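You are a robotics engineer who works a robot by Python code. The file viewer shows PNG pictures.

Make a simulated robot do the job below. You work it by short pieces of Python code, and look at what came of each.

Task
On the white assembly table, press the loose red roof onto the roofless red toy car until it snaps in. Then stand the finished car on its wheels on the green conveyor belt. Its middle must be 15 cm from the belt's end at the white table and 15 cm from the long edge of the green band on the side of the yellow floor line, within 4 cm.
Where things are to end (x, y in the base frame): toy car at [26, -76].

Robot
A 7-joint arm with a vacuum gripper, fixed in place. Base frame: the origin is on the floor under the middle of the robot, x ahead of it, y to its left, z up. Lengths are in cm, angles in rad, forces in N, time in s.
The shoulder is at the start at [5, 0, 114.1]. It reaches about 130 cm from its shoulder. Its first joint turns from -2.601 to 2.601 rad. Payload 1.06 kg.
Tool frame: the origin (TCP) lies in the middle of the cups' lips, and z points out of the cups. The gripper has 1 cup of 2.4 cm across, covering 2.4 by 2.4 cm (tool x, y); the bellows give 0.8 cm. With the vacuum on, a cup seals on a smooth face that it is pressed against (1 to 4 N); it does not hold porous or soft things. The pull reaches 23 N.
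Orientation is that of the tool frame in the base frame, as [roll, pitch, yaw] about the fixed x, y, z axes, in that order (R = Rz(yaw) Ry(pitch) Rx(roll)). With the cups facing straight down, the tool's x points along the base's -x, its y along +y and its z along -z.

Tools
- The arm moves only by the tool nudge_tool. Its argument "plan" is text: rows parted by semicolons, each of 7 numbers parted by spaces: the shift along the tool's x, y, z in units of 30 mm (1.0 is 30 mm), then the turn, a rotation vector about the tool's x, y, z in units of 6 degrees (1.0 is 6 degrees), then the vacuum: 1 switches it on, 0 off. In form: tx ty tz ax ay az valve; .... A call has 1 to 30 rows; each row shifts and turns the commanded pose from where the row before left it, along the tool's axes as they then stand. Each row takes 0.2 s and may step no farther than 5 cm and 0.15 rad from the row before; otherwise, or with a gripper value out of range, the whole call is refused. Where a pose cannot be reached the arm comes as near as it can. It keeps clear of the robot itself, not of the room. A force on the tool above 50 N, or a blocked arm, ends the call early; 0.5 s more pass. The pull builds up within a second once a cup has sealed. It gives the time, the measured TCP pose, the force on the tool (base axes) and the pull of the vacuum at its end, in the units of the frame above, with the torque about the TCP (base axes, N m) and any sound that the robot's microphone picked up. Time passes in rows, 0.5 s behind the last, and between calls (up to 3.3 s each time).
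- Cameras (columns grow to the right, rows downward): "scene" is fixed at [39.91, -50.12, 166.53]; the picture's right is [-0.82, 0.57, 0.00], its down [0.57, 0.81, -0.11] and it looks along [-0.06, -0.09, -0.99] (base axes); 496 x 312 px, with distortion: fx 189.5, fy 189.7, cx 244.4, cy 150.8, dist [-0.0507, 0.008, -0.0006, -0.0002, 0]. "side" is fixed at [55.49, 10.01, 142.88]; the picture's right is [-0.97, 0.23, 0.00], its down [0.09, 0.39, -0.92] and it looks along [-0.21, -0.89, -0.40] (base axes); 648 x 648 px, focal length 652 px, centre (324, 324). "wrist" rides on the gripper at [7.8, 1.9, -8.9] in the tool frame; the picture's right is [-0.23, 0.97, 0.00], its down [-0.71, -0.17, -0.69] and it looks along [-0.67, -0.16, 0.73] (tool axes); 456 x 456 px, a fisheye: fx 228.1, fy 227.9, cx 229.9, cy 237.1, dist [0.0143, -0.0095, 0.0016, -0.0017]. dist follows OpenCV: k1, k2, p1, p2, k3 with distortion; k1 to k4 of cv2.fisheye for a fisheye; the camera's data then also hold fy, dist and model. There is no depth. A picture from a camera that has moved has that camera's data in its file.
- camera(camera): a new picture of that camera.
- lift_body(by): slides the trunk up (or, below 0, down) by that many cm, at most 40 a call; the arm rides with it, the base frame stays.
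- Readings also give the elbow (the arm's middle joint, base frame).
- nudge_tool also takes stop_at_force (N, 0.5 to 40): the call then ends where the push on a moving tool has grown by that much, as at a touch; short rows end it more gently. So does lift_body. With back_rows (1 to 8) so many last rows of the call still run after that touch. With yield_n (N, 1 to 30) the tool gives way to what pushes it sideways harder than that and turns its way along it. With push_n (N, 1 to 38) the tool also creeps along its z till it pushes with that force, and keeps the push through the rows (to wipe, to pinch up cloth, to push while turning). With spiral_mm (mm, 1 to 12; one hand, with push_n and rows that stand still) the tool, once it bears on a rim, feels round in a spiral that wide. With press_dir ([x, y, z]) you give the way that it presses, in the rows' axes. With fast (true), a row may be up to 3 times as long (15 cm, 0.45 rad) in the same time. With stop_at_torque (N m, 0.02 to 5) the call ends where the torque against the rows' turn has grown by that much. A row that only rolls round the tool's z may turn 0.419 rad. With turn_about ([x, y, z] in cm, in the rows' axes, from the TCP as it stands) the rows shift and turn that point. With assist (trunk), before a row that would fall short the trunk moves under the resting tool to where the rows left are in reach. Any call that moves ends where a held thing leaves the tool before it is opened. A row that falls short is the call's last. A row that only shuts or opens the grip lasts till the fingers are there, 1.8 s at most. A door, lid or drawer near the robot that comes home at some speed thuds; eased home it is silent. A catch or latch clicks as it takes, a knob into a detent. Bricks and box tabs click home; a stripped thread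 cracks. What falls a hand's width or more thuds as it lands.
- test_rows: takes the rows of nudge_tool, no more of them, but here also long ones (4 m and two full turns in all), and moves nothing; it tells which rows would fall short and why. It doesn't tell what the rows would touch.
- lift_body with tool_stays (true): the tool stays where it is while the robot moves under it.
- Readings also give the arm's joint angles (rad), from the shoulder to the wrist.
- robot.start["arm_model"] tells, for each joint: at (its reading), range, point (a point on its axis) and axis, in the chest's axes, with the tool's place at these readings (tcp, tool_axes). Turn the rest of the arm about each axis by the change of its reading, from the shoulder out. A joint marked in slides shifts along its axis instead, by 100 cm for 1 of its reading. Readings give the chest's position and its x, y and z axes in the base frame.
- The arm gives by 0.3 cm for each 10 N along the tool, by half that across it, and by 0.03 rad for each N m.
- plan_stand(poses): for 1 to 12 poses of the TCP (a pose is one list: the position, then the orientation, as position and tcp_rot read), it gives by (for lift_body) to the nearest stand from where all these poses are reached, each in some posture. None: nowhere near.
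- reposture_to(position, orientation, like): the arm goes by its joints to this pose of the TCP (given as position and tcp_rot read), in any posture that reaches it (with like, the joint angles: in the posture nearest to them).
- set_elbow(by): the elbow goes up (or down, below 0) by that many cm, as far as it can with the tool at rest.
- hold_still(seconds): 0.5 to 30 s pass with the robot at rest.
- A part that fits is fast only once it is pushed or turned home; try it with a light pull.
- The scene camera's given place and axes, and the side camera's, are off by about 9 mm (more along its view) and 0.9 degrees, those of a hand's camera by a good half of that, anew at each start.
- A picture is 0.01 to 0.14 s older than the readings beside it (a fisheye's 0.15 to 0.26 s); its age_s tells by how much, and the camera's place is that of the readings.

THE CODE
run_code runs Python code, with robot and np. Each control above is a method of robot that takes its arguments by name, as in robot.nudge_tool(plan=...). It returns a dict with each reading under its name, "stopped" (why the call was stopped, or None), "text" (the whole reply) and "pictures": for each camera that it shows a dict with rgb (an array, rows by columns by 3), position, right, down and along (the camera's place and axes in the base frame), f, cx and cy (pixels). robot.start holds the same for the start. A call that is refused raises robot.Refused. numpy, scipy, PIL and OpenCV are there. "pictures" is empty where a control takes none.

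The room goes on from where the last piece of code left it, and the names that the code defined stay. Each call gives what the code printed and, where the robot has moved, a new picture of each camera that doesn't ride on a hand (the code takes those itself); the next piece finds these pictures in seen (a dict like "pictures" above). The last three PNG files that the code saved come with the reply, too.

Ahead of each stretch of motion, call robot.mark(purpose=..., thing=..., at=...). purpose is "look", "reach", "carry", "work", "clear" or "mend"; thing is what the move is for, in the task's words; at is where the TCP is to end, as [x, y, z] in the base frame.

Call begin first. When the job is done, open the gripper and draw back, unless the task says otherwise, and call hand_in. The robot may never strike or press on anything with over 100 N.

Request:
begin()

```text
The code runs in /workdir/runs/start0.
t: 0.0
position: [-6.86, -77.88, 120.71]
tcp_rot: [-3.141, 0.001, 3.141]
ft_force: [-0.2, -0.1, -1.0]
wrist_torque: [0.01, 0.03, -0.01]
pull: 0.0
joint angles: [1.723, 1.888, 0.169, 0.18, 0.0, -1.888, -1.723]
elbow: [-5.25, -68.52, 136.98]
trunk travel left (down, up): [-63.6, 7.4]
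chest position: [0.02, -0.06, 113.97]
chest axes: [[1.0, 0.0002, 0.0001], [-0.0002, 1.0, 0.0001], [-0.0001, -0.0001, 1.0]]
at 0 s; pictures: scene, side
```

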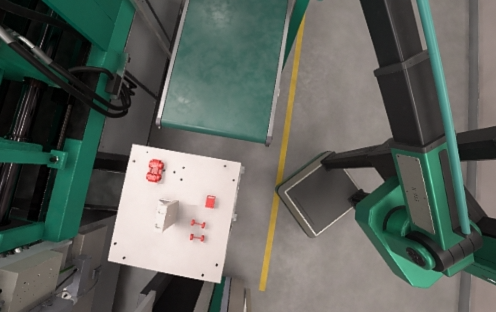

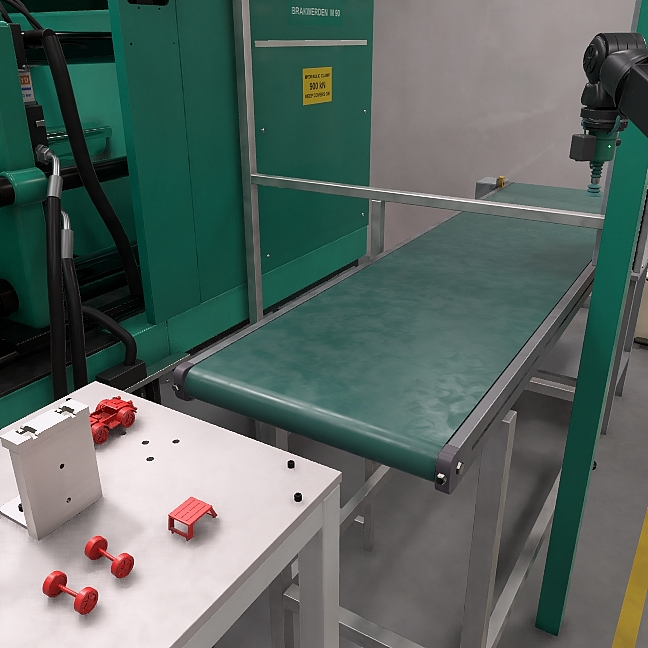

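```python
import cv2, json
from PIL import Image
S=robot.start
print({k:v for k,v in S.items() if k not in('pictures','text')})
for k,p in S['pictures'].items():
    print(k,{a:b for a,b in p.items() if a!='rgb'})
def crop(p,box,s,name):
    im=Image.fromarray(np.asarray(p['rgb']).astype(np.uint8)).crop(box)
    im=im.resize((im.width*s,im.height*s),Image.BICUBIC); im.save(name)
crop(S['pictures']['scene'],(95,110,305,300),5,'a.png')
crop(S['pictures']['side'],(0,360,360,648),3,'b.png')
w=robot.camera(camera='wrist')
print(w['text'])
p=w['pictures']['wrist'];print({a:b for a,b in p.items() if a!='rgb'})
crop(p,(0,0,456,456),2,'c.png')
```

```text
{'stopped': None, 't': 0.0, 'position': [-6.86, -77.88, 120.71], 'tcp_rot': [-3.141, 0.001, 3.141], 'ft_force': [-0.2, -0.1, -1.0], 'wrist_torque': [0.01, 0.03, -0.01], 'pull': 0.0, 'joint angles': [1.723, 1.888, 0.169, 0.18, 0.0, -1.888, -1.723], 'elbow': [-5.25, -68.52, 136.98], 'trunk travel left (down, up)': [-63.6, 7.4], 'chest position': [0.02, -0.06, 113.97], 'chest axes': [[1.0, 0.0002, 0.0001], [-0.0002, 1.0, 0.0001], [-0.0001, -0.0001, 1.0]], 'arm_model': {'at': [1.72212, 1.88862, 0.16982, 0.18029, 0.0, -1.88862, -1.72229], 'range': [[-2.56563, 2.56563], [0.66323, 2.40855], [0.0, 0.31416], [0.0, 0.31416], [-2.86234, 2.86234], [-2.00713, 2.00713], [-3.00197, 3.00197]], 'point': [[5.01, 0.01, -12.99], [5.01, 0.01, 0.01], [-2.58, -49.74, 16.56], [-5.45, -68.55, 22.82], [-5.45, -68.55, 22.82], [-6.88, -77.94, 25.95], [-6.88, -77.94, 19.45]], 'axis': [[-0.0001, -0.0001, -1.0], [-0.9886, 0.1508, 0.0001], [-0.1432, -0.9391, 0.3125], [-0.1432, -0.9391, 0.3125], [-0.1432, -0.9391, 0.3125], [-0.9886, 0.1508, 0.0001], [-0.0001, -0.0001, -1.0]], 'slides': [False, False, True, True, False, False, False], 'tcp': [-6.88, -77.95, 6.65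], 'tool_axes': [[-1.0, -0.0001, 0.0001], [-0.0001, 1.0, -0.0001], [-0.0001, -0.0001, -1.0]]}}
scene {'position': array([ 39.91, -50.12, 166.53]), 'right': array([-0.8183,  0.5749,  0.    ]), 'down': array([ 0.5713,  0.8133, -0.1102]), 'along': array([-0.0634, -0.0902, -0.9939]), 'f': 189.5, 'cx': 244.4, 'cy': 150.8, 'fy': 189.7, 'dist': array([-0.0507,  0.008 , -0.0006, -0.0002,  0.    ]), 'model': 'radial', 'age_s': 0.081}
wrist {'position': array([-14.57, -76.21, 129.67]), 'right': array([2.345e-01, 9.721e-01, 4.000e-04]), 'down': array([ 0.7087, -0.1712,  0.6844]), 'along': array([ 0.6654, -0.1602, -0.7291]), 'f': 228.1, 'cx': 229.9, 'cy': 237.1, 'fy': 227.9, 'dist': array([ 0.0143, -0.0095,  0.0016, -0.0017]), 'model': 'fisheye', 'age_s': 0.184}
side {'position': array([ 55.49,  10.01, 142.88]), 'right': array([-0.9731,  0.2302,  0.    ]), 'down': array([ 0.0918,  0.3879, -0.9171]), 'along': array([-0.2111, -0.8925, -0.3986]), 'f': 652.2, 'cx': 324.0, 'cy': 324.0, 'age_s': 0.092}
taken
{'position': array([-14.57, -76.21, 129.67]), 'right': array([2.345e-01, 9.721e-01, 4.000e-04]), 'down': array([ 0.7087, -0.1712,  0.6844]), 'along': array([ 0.6654, -0.1602, -0.7291]), 'f': 228.1, 'cx': 229.9, 'cy': 237.1, 'fy': 227.9, 'dist': array([ 0.0143, -0.0095,  0.0016, -0.0017]), 'model': 'fisheye', 'age_s': 0.184}
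at 0 s; pictures: a.png, b.png, c.png
```

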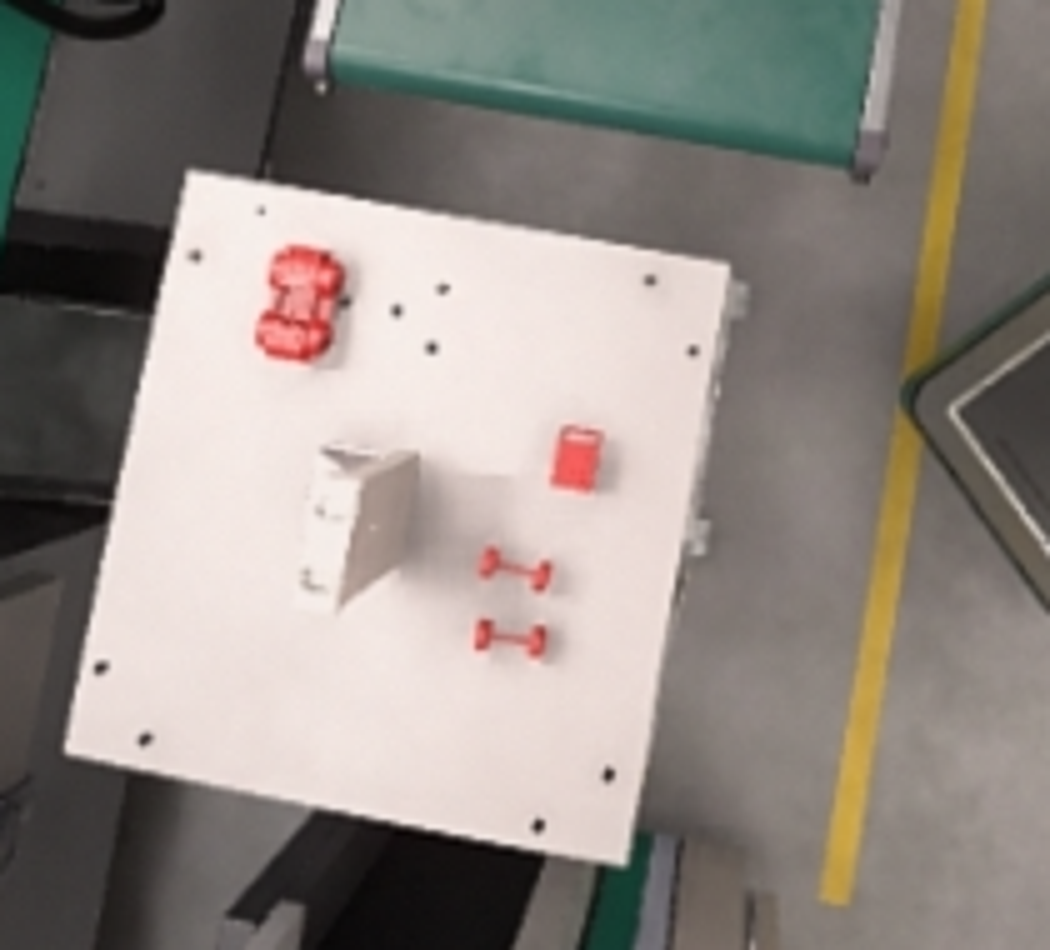

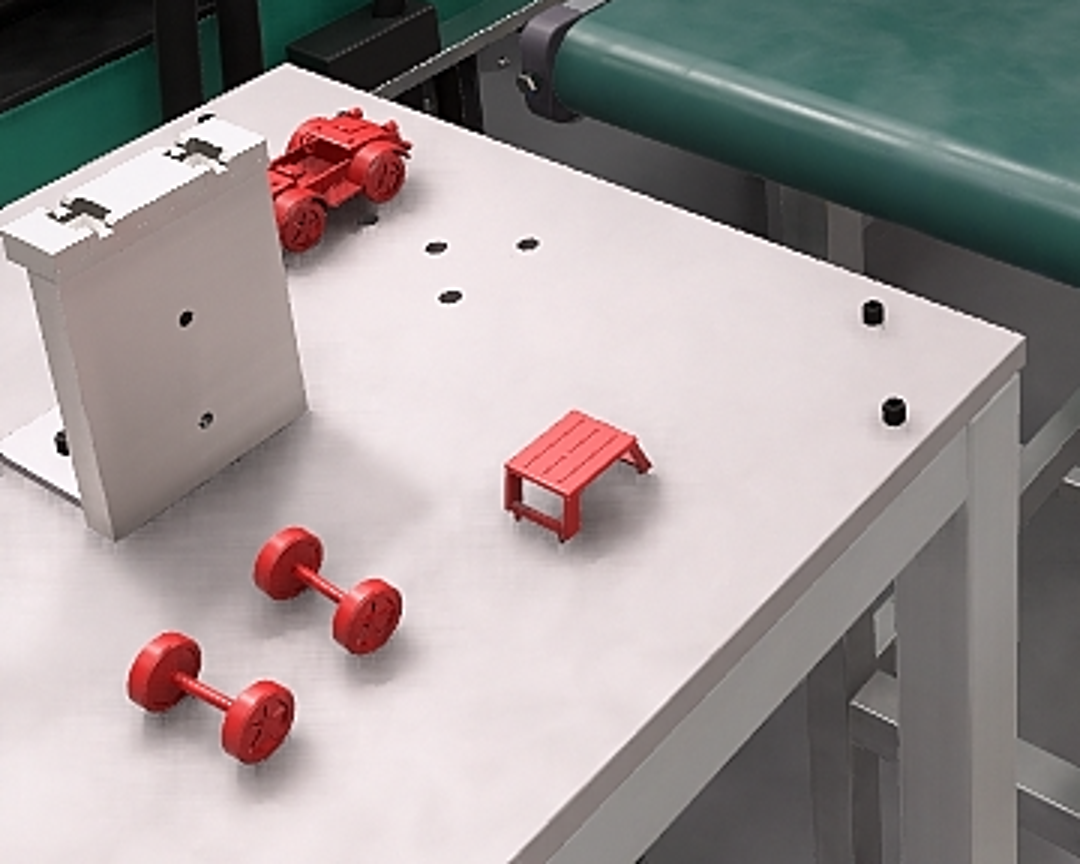

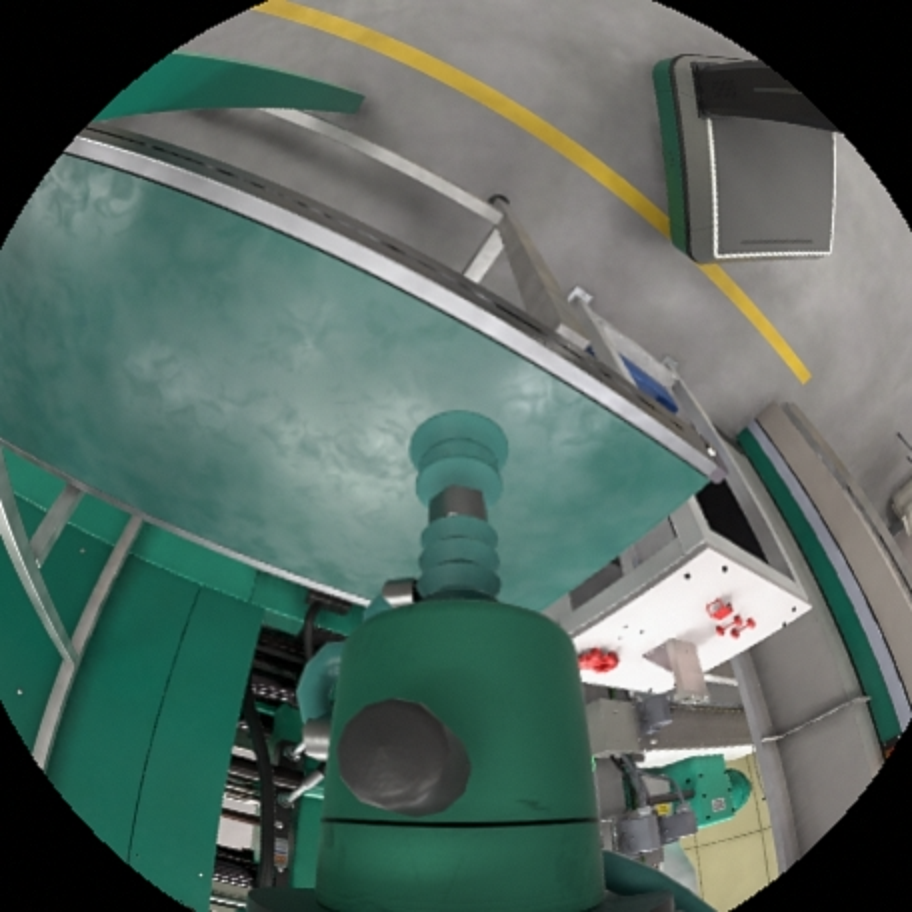

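```python
from scipy.spatial.transform import Rotation as Rot
from scipy.optimize import least_squares
def K(p): return np.array([[p['f'],0,p['cx']],[0,p.get('fy',p['f']),p['cy']],[0,0,1.]])
def Rc(p): return np.array([p['right'],p['down'],p['along']],float).T
def ray(p,uv):
    uv=np.array(uv,float).reshape(-1,1,2)
    m=p.get('model')
    if m=='fisheye':
        x=(uv[:,0,0]-p['cx'])/p['f'];y=(uv[:,0,1]-p['cy'])/p['fy'];td=np.hypot(x,y);t=td.copy();k=p['dist']
        for i in range(20): t=td/(1+k[0]*t**2+k[1]*t**4+k[2]*t**6+k[3]*t**8)
        d=np.c_[np.sin(t)*x/td,np.sin(t)*y/td,np.cos(t)]
    else:
        n=cv2.undistortPoints(uv,K(p),np.array(p.get('dist',np.zeros(5)),float))[:,0]
        d=np.c_[n,np.ones(len(n))]
    d=d@Rc(p).T; d/=np.linalg.norm(d,axis=1)[:,None]
    return d[0] if len(d)==1 else d
def proj(p,X):
    X=np.array(X,float).reshape(-1,3); c=(X-p['position'])@Rc(p)
    if p.get('model')=='fisheye':
        r=np.hypot(c[:,0],c[:,1]);t=np.arctan2(r,c[:,2]);k=p['dist']
        td=t*(1+k[0]*t**2+k[1]*t**4+k[2]*t**6+k[3]*t**8)
        o=np.c_[p['cx']+p['f']*td*c[:,0]/r,p['cy']+p['fy']*td*c[:,1]/r]
    else:
        o=cv2.projectPoints(c,np.zeros(3),np.zeros(3),K(p),np.array(p.get('dist',np.zeros(5)),float))[0][:,0]
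    return o[0] if len(o)==1 else o
def tri(obs):
    A=np.zeros((3,3));b=np.zeros(3)
    for p,uv in obs:
        d=ray(p,uv);M=np.eye(3)-np.outer(d,d);A+=M;b+=M@p['position']
    X=np.linalg.solve(A,b)
    return X,[float(np.linalg.norm(np.cross(X-p['position'],ray(p,uv)))) for p,uv in obs]
def onz(p,uv,z):
    d=ray(p,uv);return p['position']+d*(z-p['position'][2])/d[2]
np.set_printoptions(precision=2,suppress=True)
sc0,sd0,w0=S['pictures']['scene'],S['pictures']['side'],p
a=lambda x,y:(95+(x+.5)/5-.5,110+(y+.5)/5-.5)
b=lambda x,y:((x+.5)/3-.5,360+(y+.5)/3-.5)
c=lambda x,y:((x+.5)/2-.5,(y+.5)/2-.5)
pts={'corner far':(a(188,171),b(288,64),None),'corner near':(a(729,265),b(1024,337),c(707,541)),
'h1':(a(397,311),b(436,247),None),'h2':(a(443,289),b(527,244),None),'h3':(a(432,348),b(450,296),c(641,631)),
'bolt1':(a(650,280),b(873,312),c(688,575)),'bolt2':(a(693,351),b(894,411),c(724,569)),
'roof':(a(577,465),b(570,450),c(718,610)),'wheel':(a(489,563),b(288,564),None),'wheel2':(a(538,641),b(258,721),None),
'car':(a(301,303),b(330,175),c(598,660)),'belt nr':(a(868,155),(447,466),c(715,472)),'belt far':(a(318,55),b(548,60),None),
'fixtop':(a(338,605),b(52,255),None)}
for k,(u,v,ww) in pts.items():
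    print(k,*tri([(sc0,u),(sd0,v)]), tri([(sc0,u),(sd0,v),(w0,ww)]) if ww else '')
crop(sd0,(70,380,160,460),11,'a.png')
crop(sd0,(155,485,230,550),13,'b.png')
crop(sc0,(135,150,225,220),11,'c.png')
```

```text
corner far [ 69.29 -83.79  95.09] [0.06813974286415657, 0.06813974286417156] 
corner near [ 38.73 -53.73  94.54] [0.435754405021371, 0.4357544050213541] (array([ 38.61, -53.62,  94.34]), [0.5884897987167925, 0.3523441325447557, 0.3935980981862313])
h1 [ 61.72 -65.4   94.82] [0.047502310502158494, 0.04750231050217245] 
h2 [ 57.89 -64.78  94.8 ] [0.07923481689906534, 0.07923481689905977] 
h3 [ 61.07 -61.56  94.79] [0.022088343799083685, 0.022088343799076336] (array([ 61.09, -61.56,  94.99]), [0.062850014840349, 0.18550952924893488, 0.23433429496035965])
bolt1 [ 44.37 -56.24  94.95] [0.3132156489576694, 0.3132156489576724] (array([ 44.39, -55.95,  95.34]), [0.42406871112268624, 0.3279664137651497, 0.207044500647659])
bolt2 [ 44.74 -50.02  94.78] [0.32631837471083536, 0.32631837471083874] (array([ 44.8 , -49.76,  95.32]), [0.4013086842110592, 0.4434156522385962, 0.24609611826192196])
roof [ 56.54 -48.2   96.58] [0.037516446752066786, 0.03751644675208383] (array([ 56.56, -48.27,  96.54]), [0.0926954686453001, 0.013824335735641777, 0.08756665661975746])
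wheel [ 66.18 -46.    95.31] [0.05554487901019825, 0.05554487901021476] 
wheel2 [ 66.5  -39.31  95.07] [0.12849529202990057, 0.12849529202991872] 
car [ 66.43 -69.55  96.74] [0.33911448406983, 0.3391144840698228] (array([ 66.45, -69.61,  96.87]), [0.273821992348347, 0.43305824399142107, 0.23974829999074987])
belt nr [ 24.53 -54.55  92.42] [0.6200515016539903, 0.6200515016539898] (array([ 24.91, -54.23,  93.25]), [0.6055254964296877, 0.8518978511825911, 0.39100697580508564])
belt far [ 56.56 -87.11  92.03] [0.2189601955223823, 0.218960195522386] 
fixtop [ 72.05 -49.87 106.01] [0.5089739131810368, 0.508973913181037]
at 0 s; pictures: a.png, b.png, c.png
```

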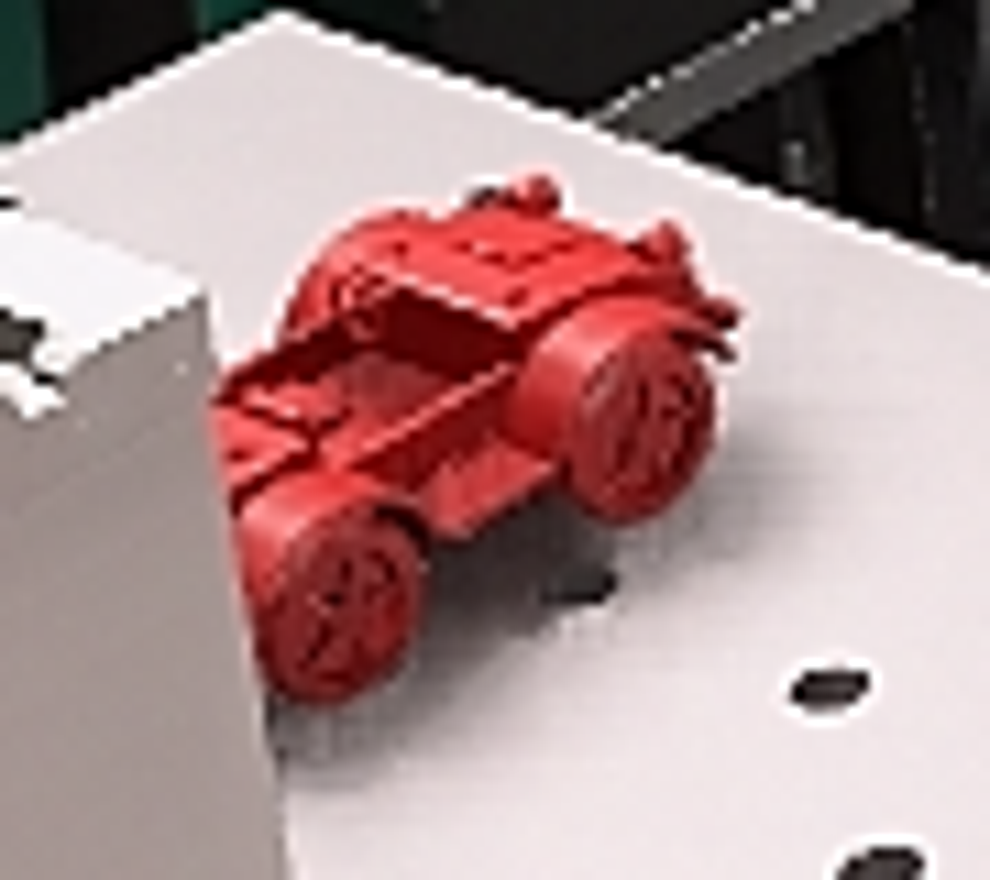

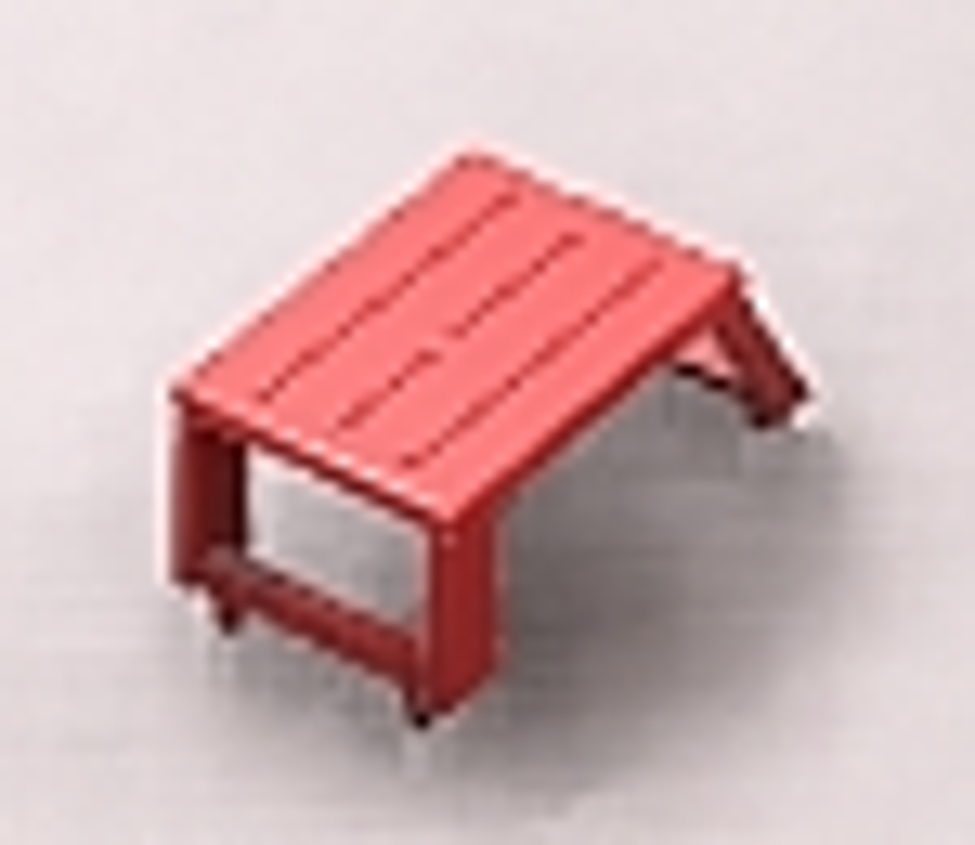

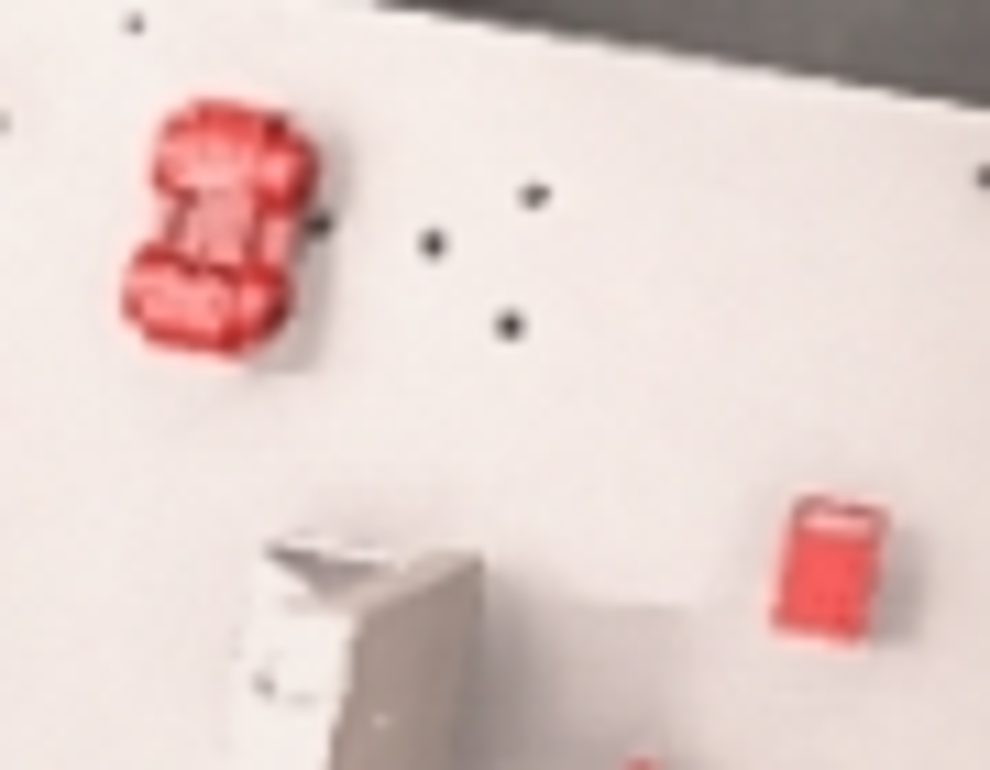

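```python
def un(box,s): return lambda x,y:(box[0]+(x+.5)/s-.5,box[1]+(y+.5)/s-.5)
rb=un((155,485),13); ra=un((135,150),11); cb=un((70,380),11)
cs=[rb(470,148),rb(740,266),rb(447,520),rb(173,390)]
ca=[ra(790,527),ra(884,540),ra(866,643),ra(772,630)]
for u,v in zip(cs,ca): print(tri([(sd0,u),(sc0,v)]), onz(sd0,u,96.8), onz(sc0,v,96.8))
def rect(q):
    R=Rot.from_euler('xyz',q[3:6]).as_matrix();L,W=q[6:8]
    return q[:3]+np.array([[L/2,W/2,0],[L/2,-W/2,0],[-L/2,-W/2,0],[-L/2,W/2,0]])@R.T
f=lambda q:np.r_[(proj(sd0,rect(q))-np.array(cs)).ravel(),(q[2]-96.8)*10,q[3]*100]
r=least_squares(f,[56.5,-48.2,96.8,0,0,np.radians(-135),4,3]);print(r.x,np.degrees(r.x[3:6]),r.fun)
for n,u in dict(pinL=rb(228,635),pinR=rb(420,728),front=rb(765,428)).items(): print(n,onz(sd0,u,94.4))
for n,u in dict(wf=cb(625,522),wr=cb(320,705)).items(): print(n,onz(sd0,u,94.6))
# rectified views
def rectify(p,c,z,half,res,yaw=0):
    n=int(2*half/res);g=(np.arange(n)-n/2+.5)*res
    U,V=np.meshgrid(g,-g)
    ex=np.array([np.cos(yaw),np.sin(yaw)]);ey=np.array([-np.sin(yaw),np.cos(yaw)])
    X=np.c_[c[0]+U.ravel()*ex[0]+V.ravel()*ey[0],c[1]+U.ravel()*ex[1]+V.ravel()*ey[1],np.full(n*n,z)]
    uv=proj(p,X).reshape(n,n,2).astype(np.float32)
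    return cv2.remap(np.asarray(p['rgb']).astype(np.uint8),uv[...,0],uv[...,1],cv2.INTER_CUBIC)
Image.fromarray(rectify(sc0,(40,-70),94.5,50,.1)).save('a.png')
Image.fromarray(rectify(sd0,(40,-70),94.5,50,.1)).save('b.png')
crop(sd0,(480,0,648,260),4,'c.png')
```

```text
(array([ 56.44, -50.45,  96.67]), [0.08985770345293186, 0.08985770345295692]) [ 56.35 -50.24  96.8 ] [ 56.5  -50.47  96.8 ]
(array([ 54.23, -48.34,  96.66]), [0.007414312871120273, 0.007414312871116559]) [ 54.24 -48.17  96.8 ] [ 54.19 -48.34  96.8 ]
(array([ 56.7 , -45.93,  96.48]), [0.06643036760111669, 0.06643036760110743]) [ 56.75 -45.57  96.8 ] [ 56.55 -45.94  96.8 ]
(array([ 58.91, -48.03,  96.52]), [0.02886448795783256, 0.02886448795785644]) [ 58.86 -47.67  96.8 ] [ 58.86 -48.05  96.8 ]
[ 56.55 -47.91  96.8   -0.    -0.01  -2.35   3.57   2.97] [  -0.     -0.66 -134.73] [ 0.02 -0.04 -0.02  0.04  0.02 -0.04 -0.02  0.04  0.   -0.  ]
pinL [ 58.64 -47.46  94.4 ]
pinR [ 57.15 -45.99  94.4 ]
front [ 54.13 -49.01  94.4 ]
wf [ 64.22 -70.04  94.6 ]
wr [ 67.58 -66.72  94.6 ]
at 0 s; pictures: a.png, b.png, c.png
```

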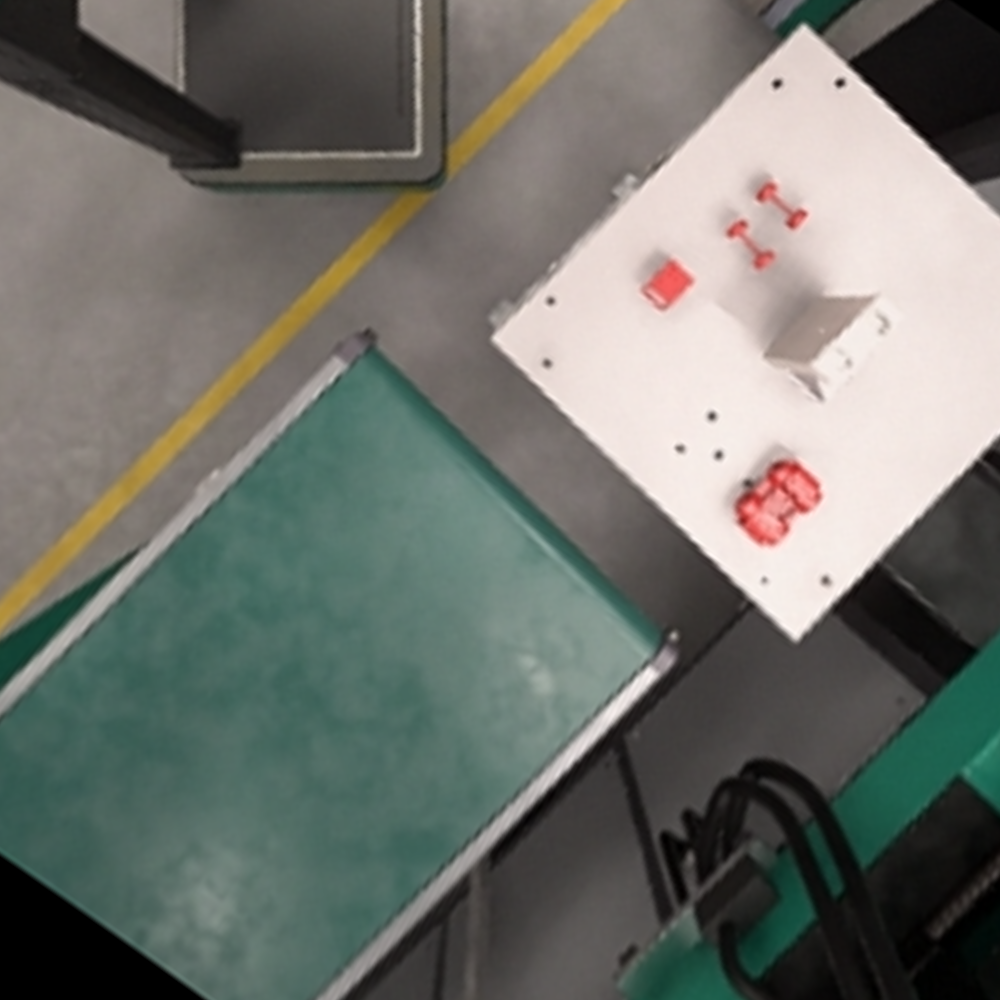

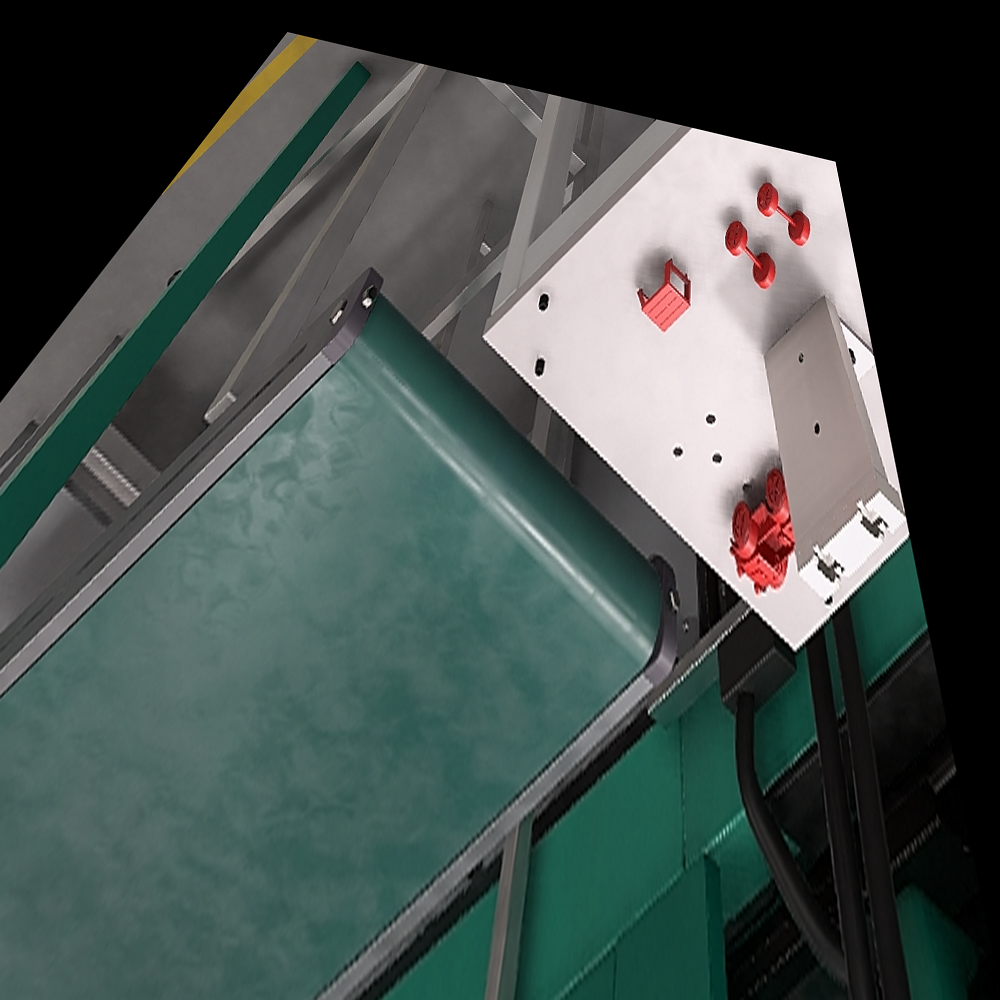

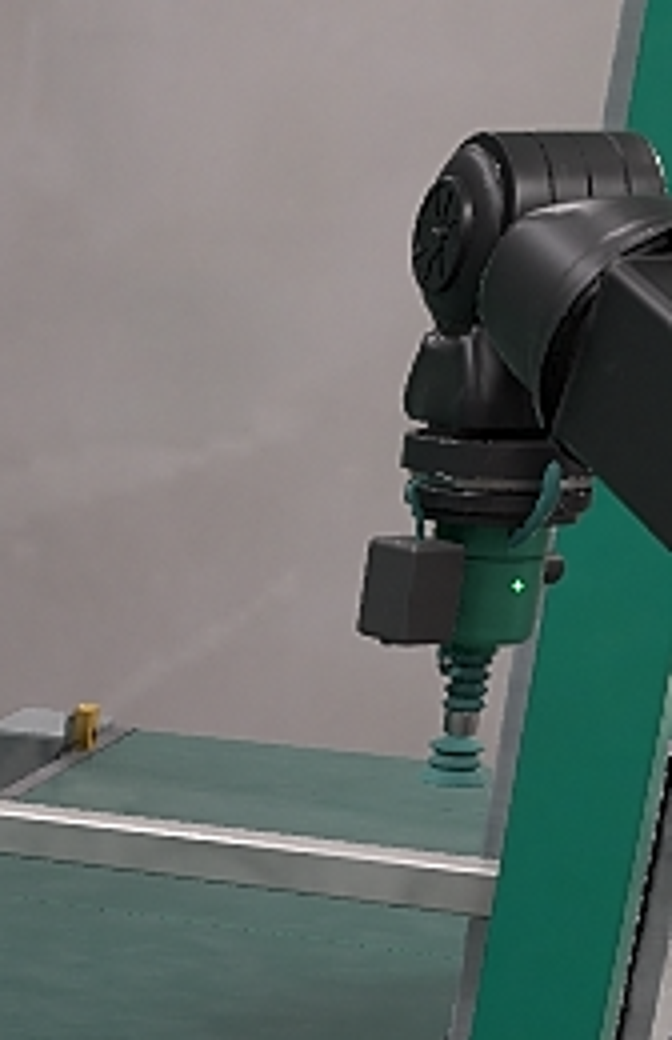

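```python
print('post foot',tri([(sd0,(548,632)),(w0,c(362,103))]))
print('bar far',tri([(sd0,(254,178)),(w0,c(72,662))]))
for z in (110,115,118): print(onz(sd0,(603,221),z))
print('tcp in side',proj(sd0,S['position']), un((480,0),4)(455,782))
last=S
def pose(r=None):
    r=r or last
    return np.array(r['position'],float),Rot.from_euler('xyz',r['tcp_rot'])
def Rdown(yaw_deg): # 0 = the start orientation, turned about base z
    return Rot.from_euler('z',yaw_deg,degrees=True)*Rot.from_matrix(np.diag([-1.,1,-1]))
def rows_from(P,Rs,p0,R0,vac):
    out=[]
    for p1,R1 in zip(P,Rs):
        t=R0.inv().apply(p1-p0)/3.0; a_=np.degrees((R0.inv()*R1).as_rotvec())/6
        out.append(' '.join('%.5f'%v for v in np.r_[t,a_])+' %d'%vac); p0,R0=p1,R1
    return '; '.join(out)
def path(ctrl,R1=None,n=None,vac=0,vmax=3.5,start=None):
    p0,R0=start or pose(); R1=R0 if R1 is None else R1
    C=np.array([p0]+[np.array(x,float) for x in ctrl])
    from math import comb
    u=np.linspace(0,1,400);m=len(C)-1
    B=sum(comb(m,i)*((u**i)*(1-u)**(m-i))[:,None]*C[i] for i in range(m+1))
    s=np.r_[0,np.cumsum(np.linalg.norm(np.diff(B,axis=0),axis=1))];L=s[-1]
    rv=(R0.inv()*R1).as_rotvec()
    n=n or int(min(30,max(2,np.ceil(1.5*L/vmax),np.ceil(1.5*np.linalg.norm(rv)/.12))))
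    t=np.arange(1,n+1)/n;e=3*t**2-2*t**3
    P=np.c_[[np.interp(e*L,s,B[:,i]) for i in range(3)]].T
    return rows_from(P,[R0*Rot.from_rotvec(rv*x) for x in e],p0,R0,vac)
def do(plan,**k):
    global last
    last=robot.nudge_tool(plan=plan,**k); print(last['text']); return last
W=[]
def wshot():
    p=robot.camera(camera='wrist')['pictures']['wrist'];p=dict(p);p['tcp'],p['R']=pose();W.append(p);return p
w0=dict(w0);w0['tcp'],w0['R']=pose();W.append(w0)
YAW=-45
pl=path([(25,-62,120),(53,-49.5,107)],Rdown(YAW),vmax=4.5)
print(robot.test_rows(plan=pl)['text'])
```

```text
post foot (array([-29.5 , -97.87,   1.16]), [0.7272747458518537, 0.7272747458518576])
bar far (array([  33.46, -164.09,  109.83]), [0.46232671975924183, 0.46232671975921036])
[ -27.68 -100.81  110.  ]
[-15.03 -83.96 115.  ]
[ -7.44 -73.84 118.  ]
tcp in side [586.6  197.48] (593.375, 195.125)
every row is in reach
at 0 s; pictures: scene, side
```

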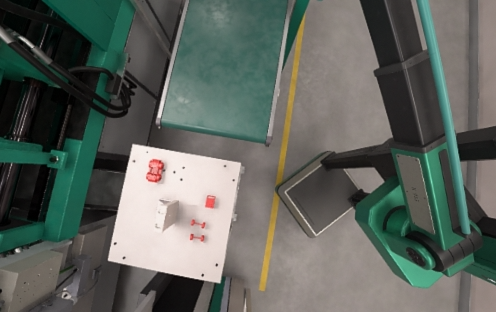

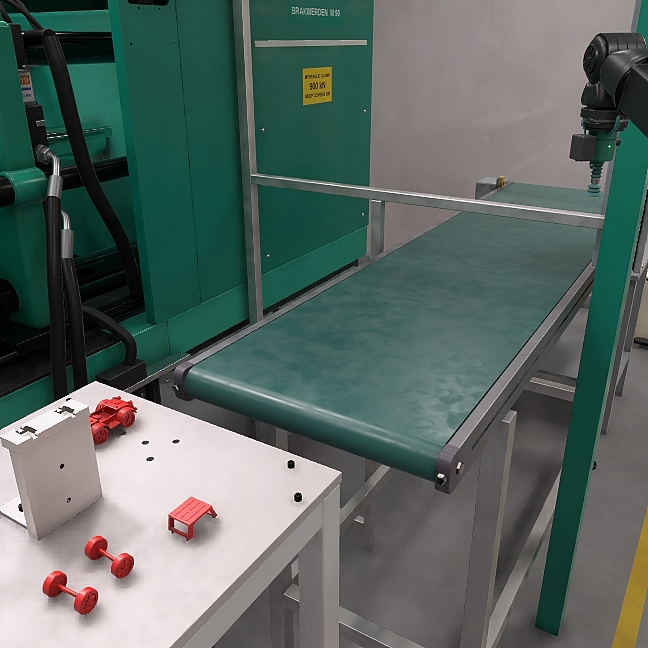

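```python
robot.mark(purpose='reach',thing='loose red roof',at=[56.5,-48.1,96.7])
r=do(path([(30,-59,119),(53,-49.3,104)],Rdown(YAW),vmax=4.5))
p=wshot();print({a:b for a,b in p.items() if a not in('rgb','R')})
crop(p,(0,0,456,456),2,'a.png')
def cropat(p,X,h,s,name):
    u=np.round(proj(p,X)).astype(int);box=(u[0]-h,u[1]-h,u[0]+h,u[1]+h);crop(p,box,s,name);print(name,box,s);return un(box,s)
u1=cropat(p,(56.4,-48.3,96),45,11,'b.png')
```

```text
t: 5.2
position: [52.9, -49.45, 104.09]
tcp_rot: [-3.14, -0.002, 2.361]
ft_force: [-0.3, 0.7, 0.1]
wrist_torque: [0.01, -0.01, 0.03]
pull: 0.0
joint angles: [0.799, 1.705, 0.103, 0.112, -0.005, -1.707, -0.019]
elbow: [46.0, -41.88, 122.16]
joints allow a turn about the tool's z of: [2.967, -2.967]
trunk travel left (down, up): [-63.6, 7.4]
chest position: [0.03, -0.06, 113.97]
chest axes: [[1.0, 0.0, 0.0], [0.0, 1.0, 0.0001], [0.0, -0.0001, 1.0]]
{'position': array([ 48.68, -42.4 , 113.23]), 'right': array([ 0.85,  0.52, -0.01]), 'down': array([ 0.39, -0.62,  0.69]), 'along': array([ 0.36, -0.59, -0.73]), 'f': 228.1, 'cx': 229.9, 'cy': 237.1, 'fy': 227.9, 'dist': array([ 0.01, -0.01,  0.  , -0.  ]), 'model': 'fisheye', 'age_s': 0.194, 'tcp': array([ 52.9 , -49.45, 104.09])}
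b.png (np.int64(227), np.int64(131), np.int64(317), np.int64(221)) 11
at 5 s; pictures: scene, side, a.png, b.png
```

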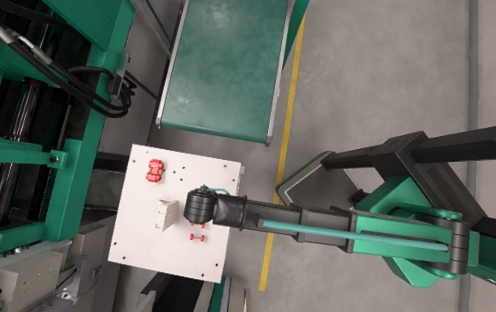

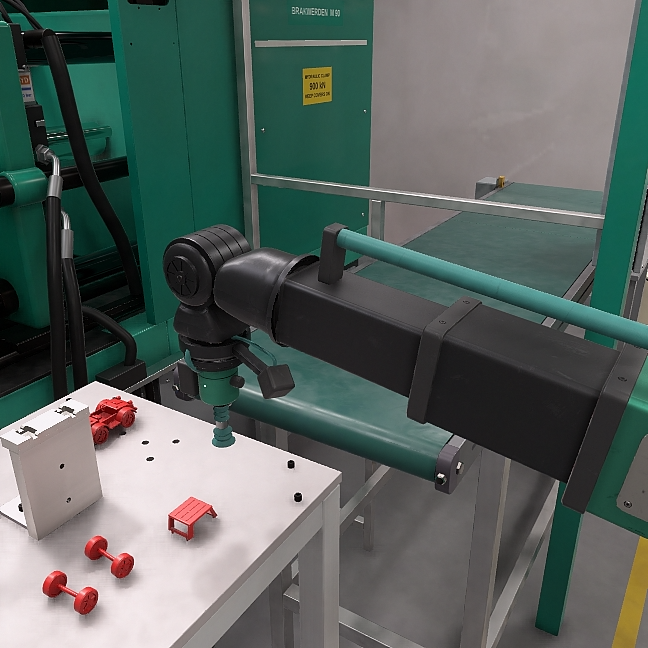

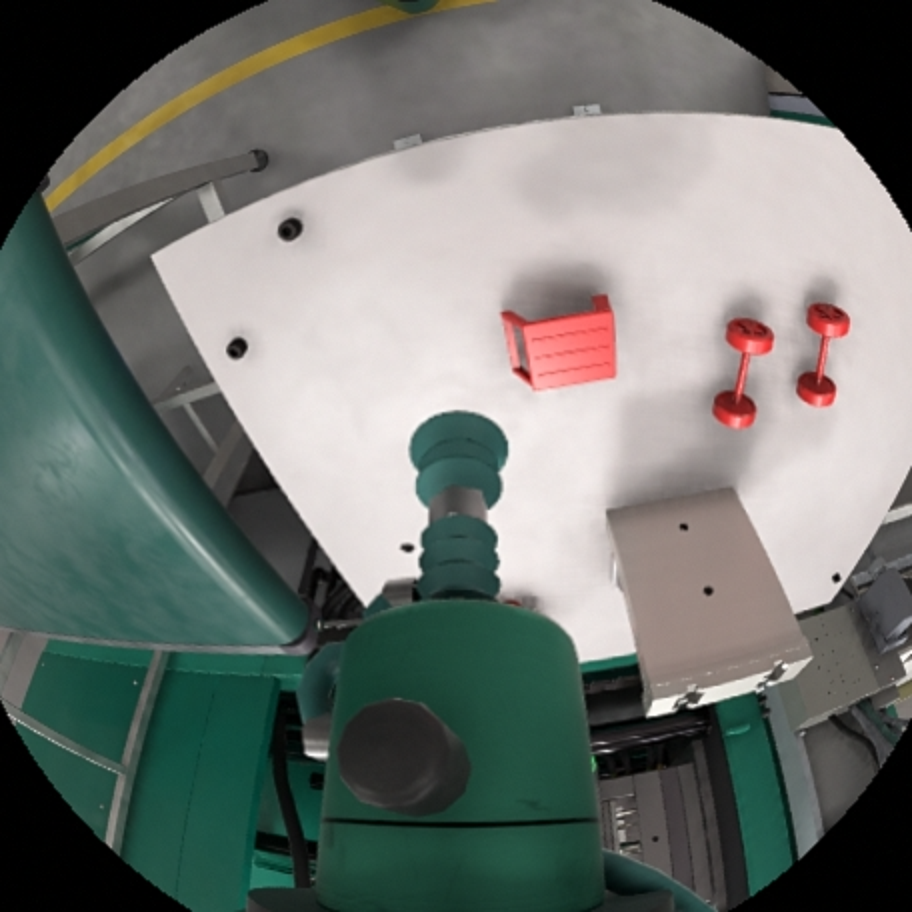

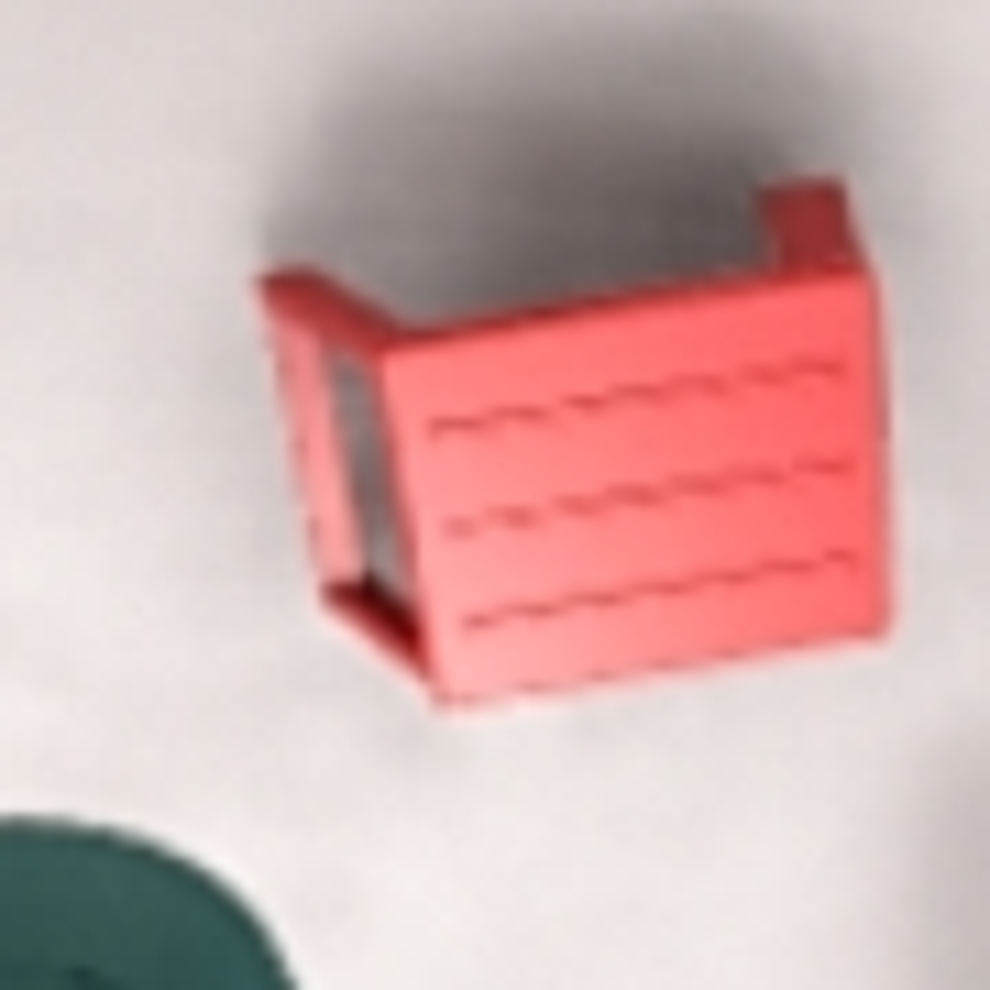

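```python
w1=W[-1]; sd1=seen['side']; sc1=seen['scene']
uc=cropat(w1,w1['tcp']+[0,0,1],40,12,'a.png')
us=cropat(sd1,w1['tcp']+[0,0,1],30,15,'b.png')
print(proj(w1,w1['tcp']),proj(sd1,w1['tcp']))
cw1=[u1(440,708),u1(381,346),u1(876,275),u1(893,632)]
for u,v,x in zip(cs,ca,cw1): print(tri([(sd0,u),(sc0,v),(w1,x)]),onz(w1,x,96.6))
crop(w1,(60,95,220,300),5,'c.png')
for p in W: print(p['R'].inv().apply(p['position']-p['tcp']), (p['R'].inv().as_matrix()@Rc(p)).round(4).tolist())
```

```text
a.png (np.int64(189), np.int64(205), np.int64(269), np.int64(285)) 12
b.png (np.int64(188), np.int64(402), np.int64(248), np.int64(462)) 15
[228.88 231.76] [218.56 439.87]
(array([ 56.55, -50.14,  96.79]), [0.21320873819498581, 0.33299551393711835, 0.45101037299629654]) [ 56.88 -49.83  96.6 ]
(array([ 54.34, -47.96,  96.81]), [0.15427935941679471, 0.4123862163892887, 0.5200437869289051]) [ 54.64 -47.55  96.6 ]
(array([ 56.8 , -45.45,  96.88]), [0.05425241057223417, 0.5554926471457785, 0.5882209559212894]) [ 57.28 -45.    96.6 ]
(array([ 59.  , -47.59,  96.85]), [0.14503891694892623, 0.4789558460770037, 0.5472425004058286]) [ 59.48 -47.21  96.6 ]
[ 7.7   1.66 -8.97] [[-0.2339, -0.7095, -0.6648], [0.9722, -0.1712, -0.1594], [-0.0007, -0.6836, 0.7299]]
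[ 7.98  2.02 -9.13] [[-0.2353, -0.707, -0.6669], [0.9719, -0.1685, -0.1644], [0.0039, -0.6868, 0.7267]]
at 5 s; pictures: a.png, b.png, c.png
```

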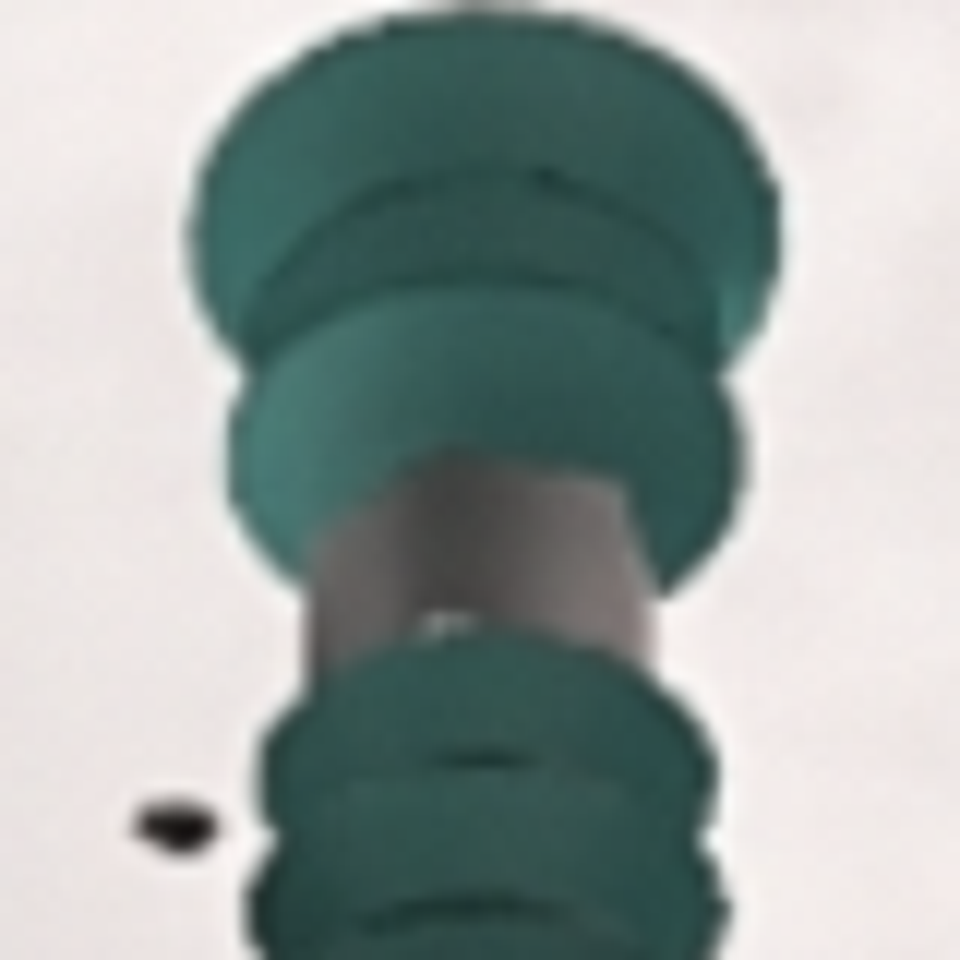

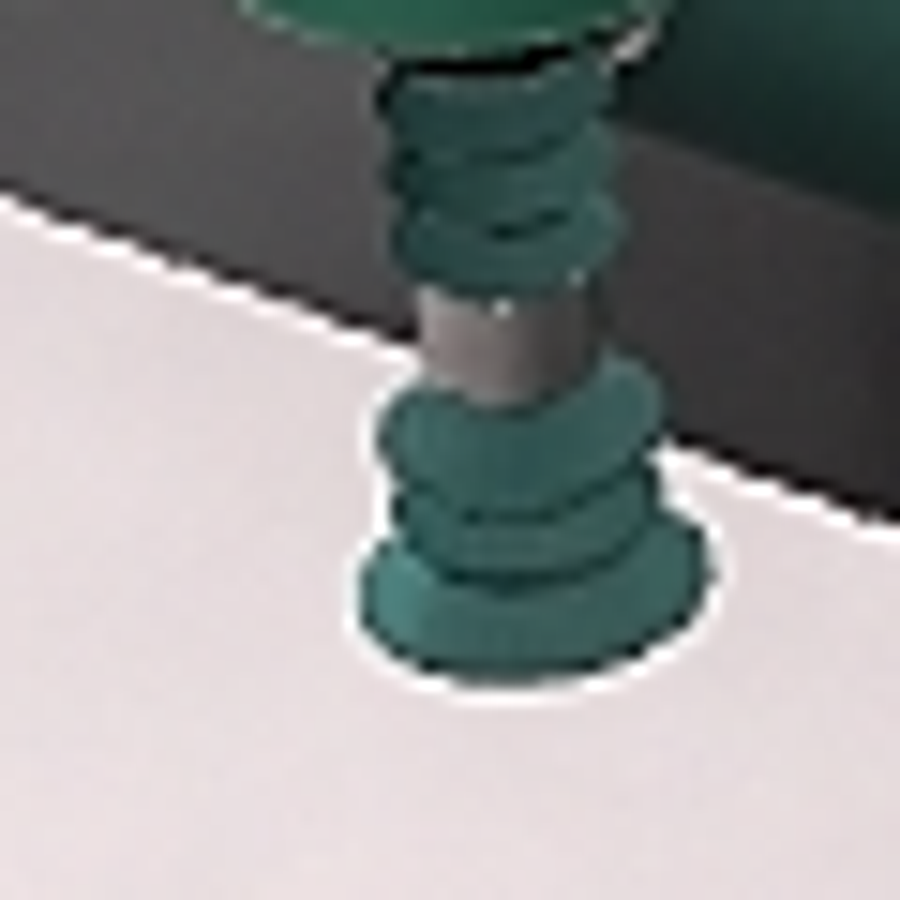

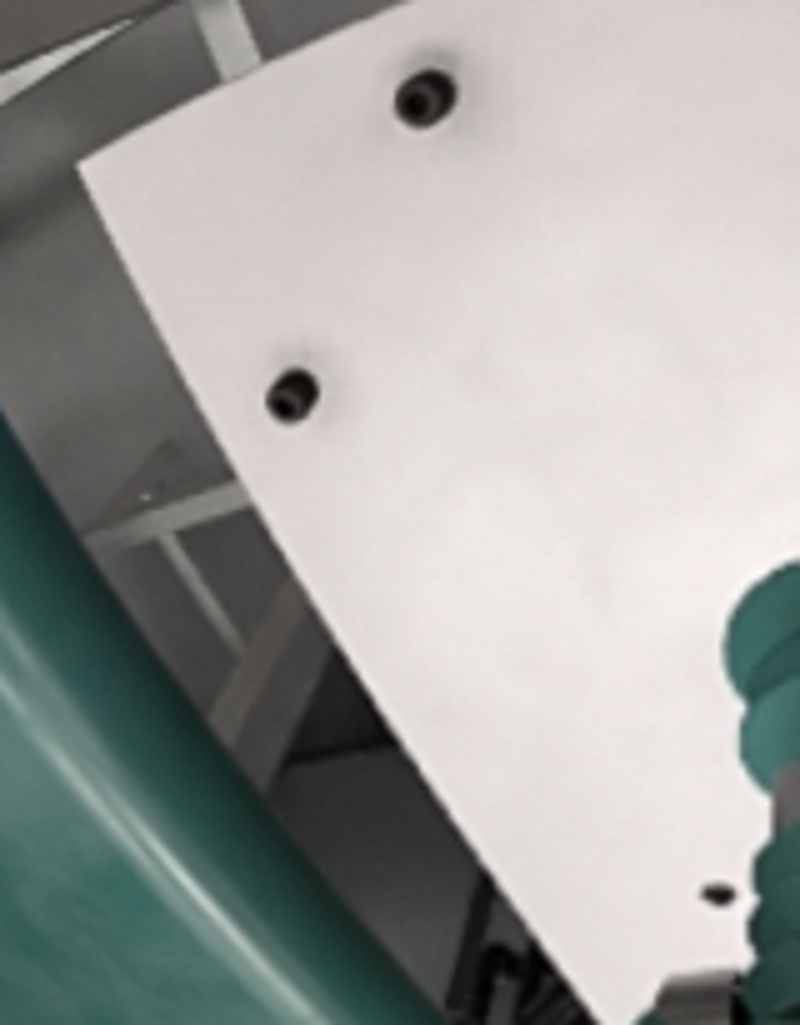

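```python
np.set_printoptions(precision=3,suppress=True)
for i in range(3):
    r=robot.camera(camera='wrist');p=r['pictures']['wrist'];print({k:v for k,v in r.items() if k!='pictures'},p['position'],p['along'],np.abs(p['rgb'].astype(float)-w1['rgb']).mean())
r=robot.test_rows(plan='0 0 0 0 0 0 0');print({k:v for k,v in r.items() if k!='pictures'})
AM=S['arm_model']
def fk(r):
    q=np.array(r['joint angles'])-AM['at'];X=np.array(AM['tcp'],float);A=np.array(AM['tool_axes'],float).T
    for i in range(6,-1,-1):
        ax=np.array(AM['axis'][i]);ax=ax/np.linalg.norm(ax)
        if AM['slides'][i]: X=X+ax*q[i]*100
        else:
            R=Rot.from_rotvec(ax*q[i]).as_matrix();pt=np.array(AM['point'][i]);X=pt+R@(X-pt);A=R@A
    C=np.array(r['chest axes']).T
    return C@X+r['chest position'],Rot.from_matrix(C@A).as_euler('xyz')
print(fk(S),fk(last))
for p in W: print(p['position']-p['R'].apply([7.8,1.9,-8.9]))
```

```text
{'stopped': None, 'text': 'taken', 'taken': ''} [ 48.68 -42.4  113.23] [ 0.356 -0.586 -0.728] 5.646642877295578
{'stopped': None, 'text': 'taken', 'taken': ''} [ 48.68 -42.4  113.23] [ 0.356 -0.586 -0.728] 5.797848055812045
{'stopped': None, 'text': 'taken', 'taken': ''} [ 48.68 -42.4  113.23] [ 0.356 -0.586 -0.728] 2.075843849389556
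{'stopped': None, 'text': 'every row is in reach', 'every row is in reach': ''}
(array([ -6.9  , -77.913, 120.528]), array([-3.142,  0.   , -3.141])) (array([ 52.97 , -49.459, 103.966]), array([-3.137, -0.002,  2.361]))
[ -6.762 -78.12  120.779]
[ 52.862 -49.236 104.317]
at 5 s; pictures: scene, side
```

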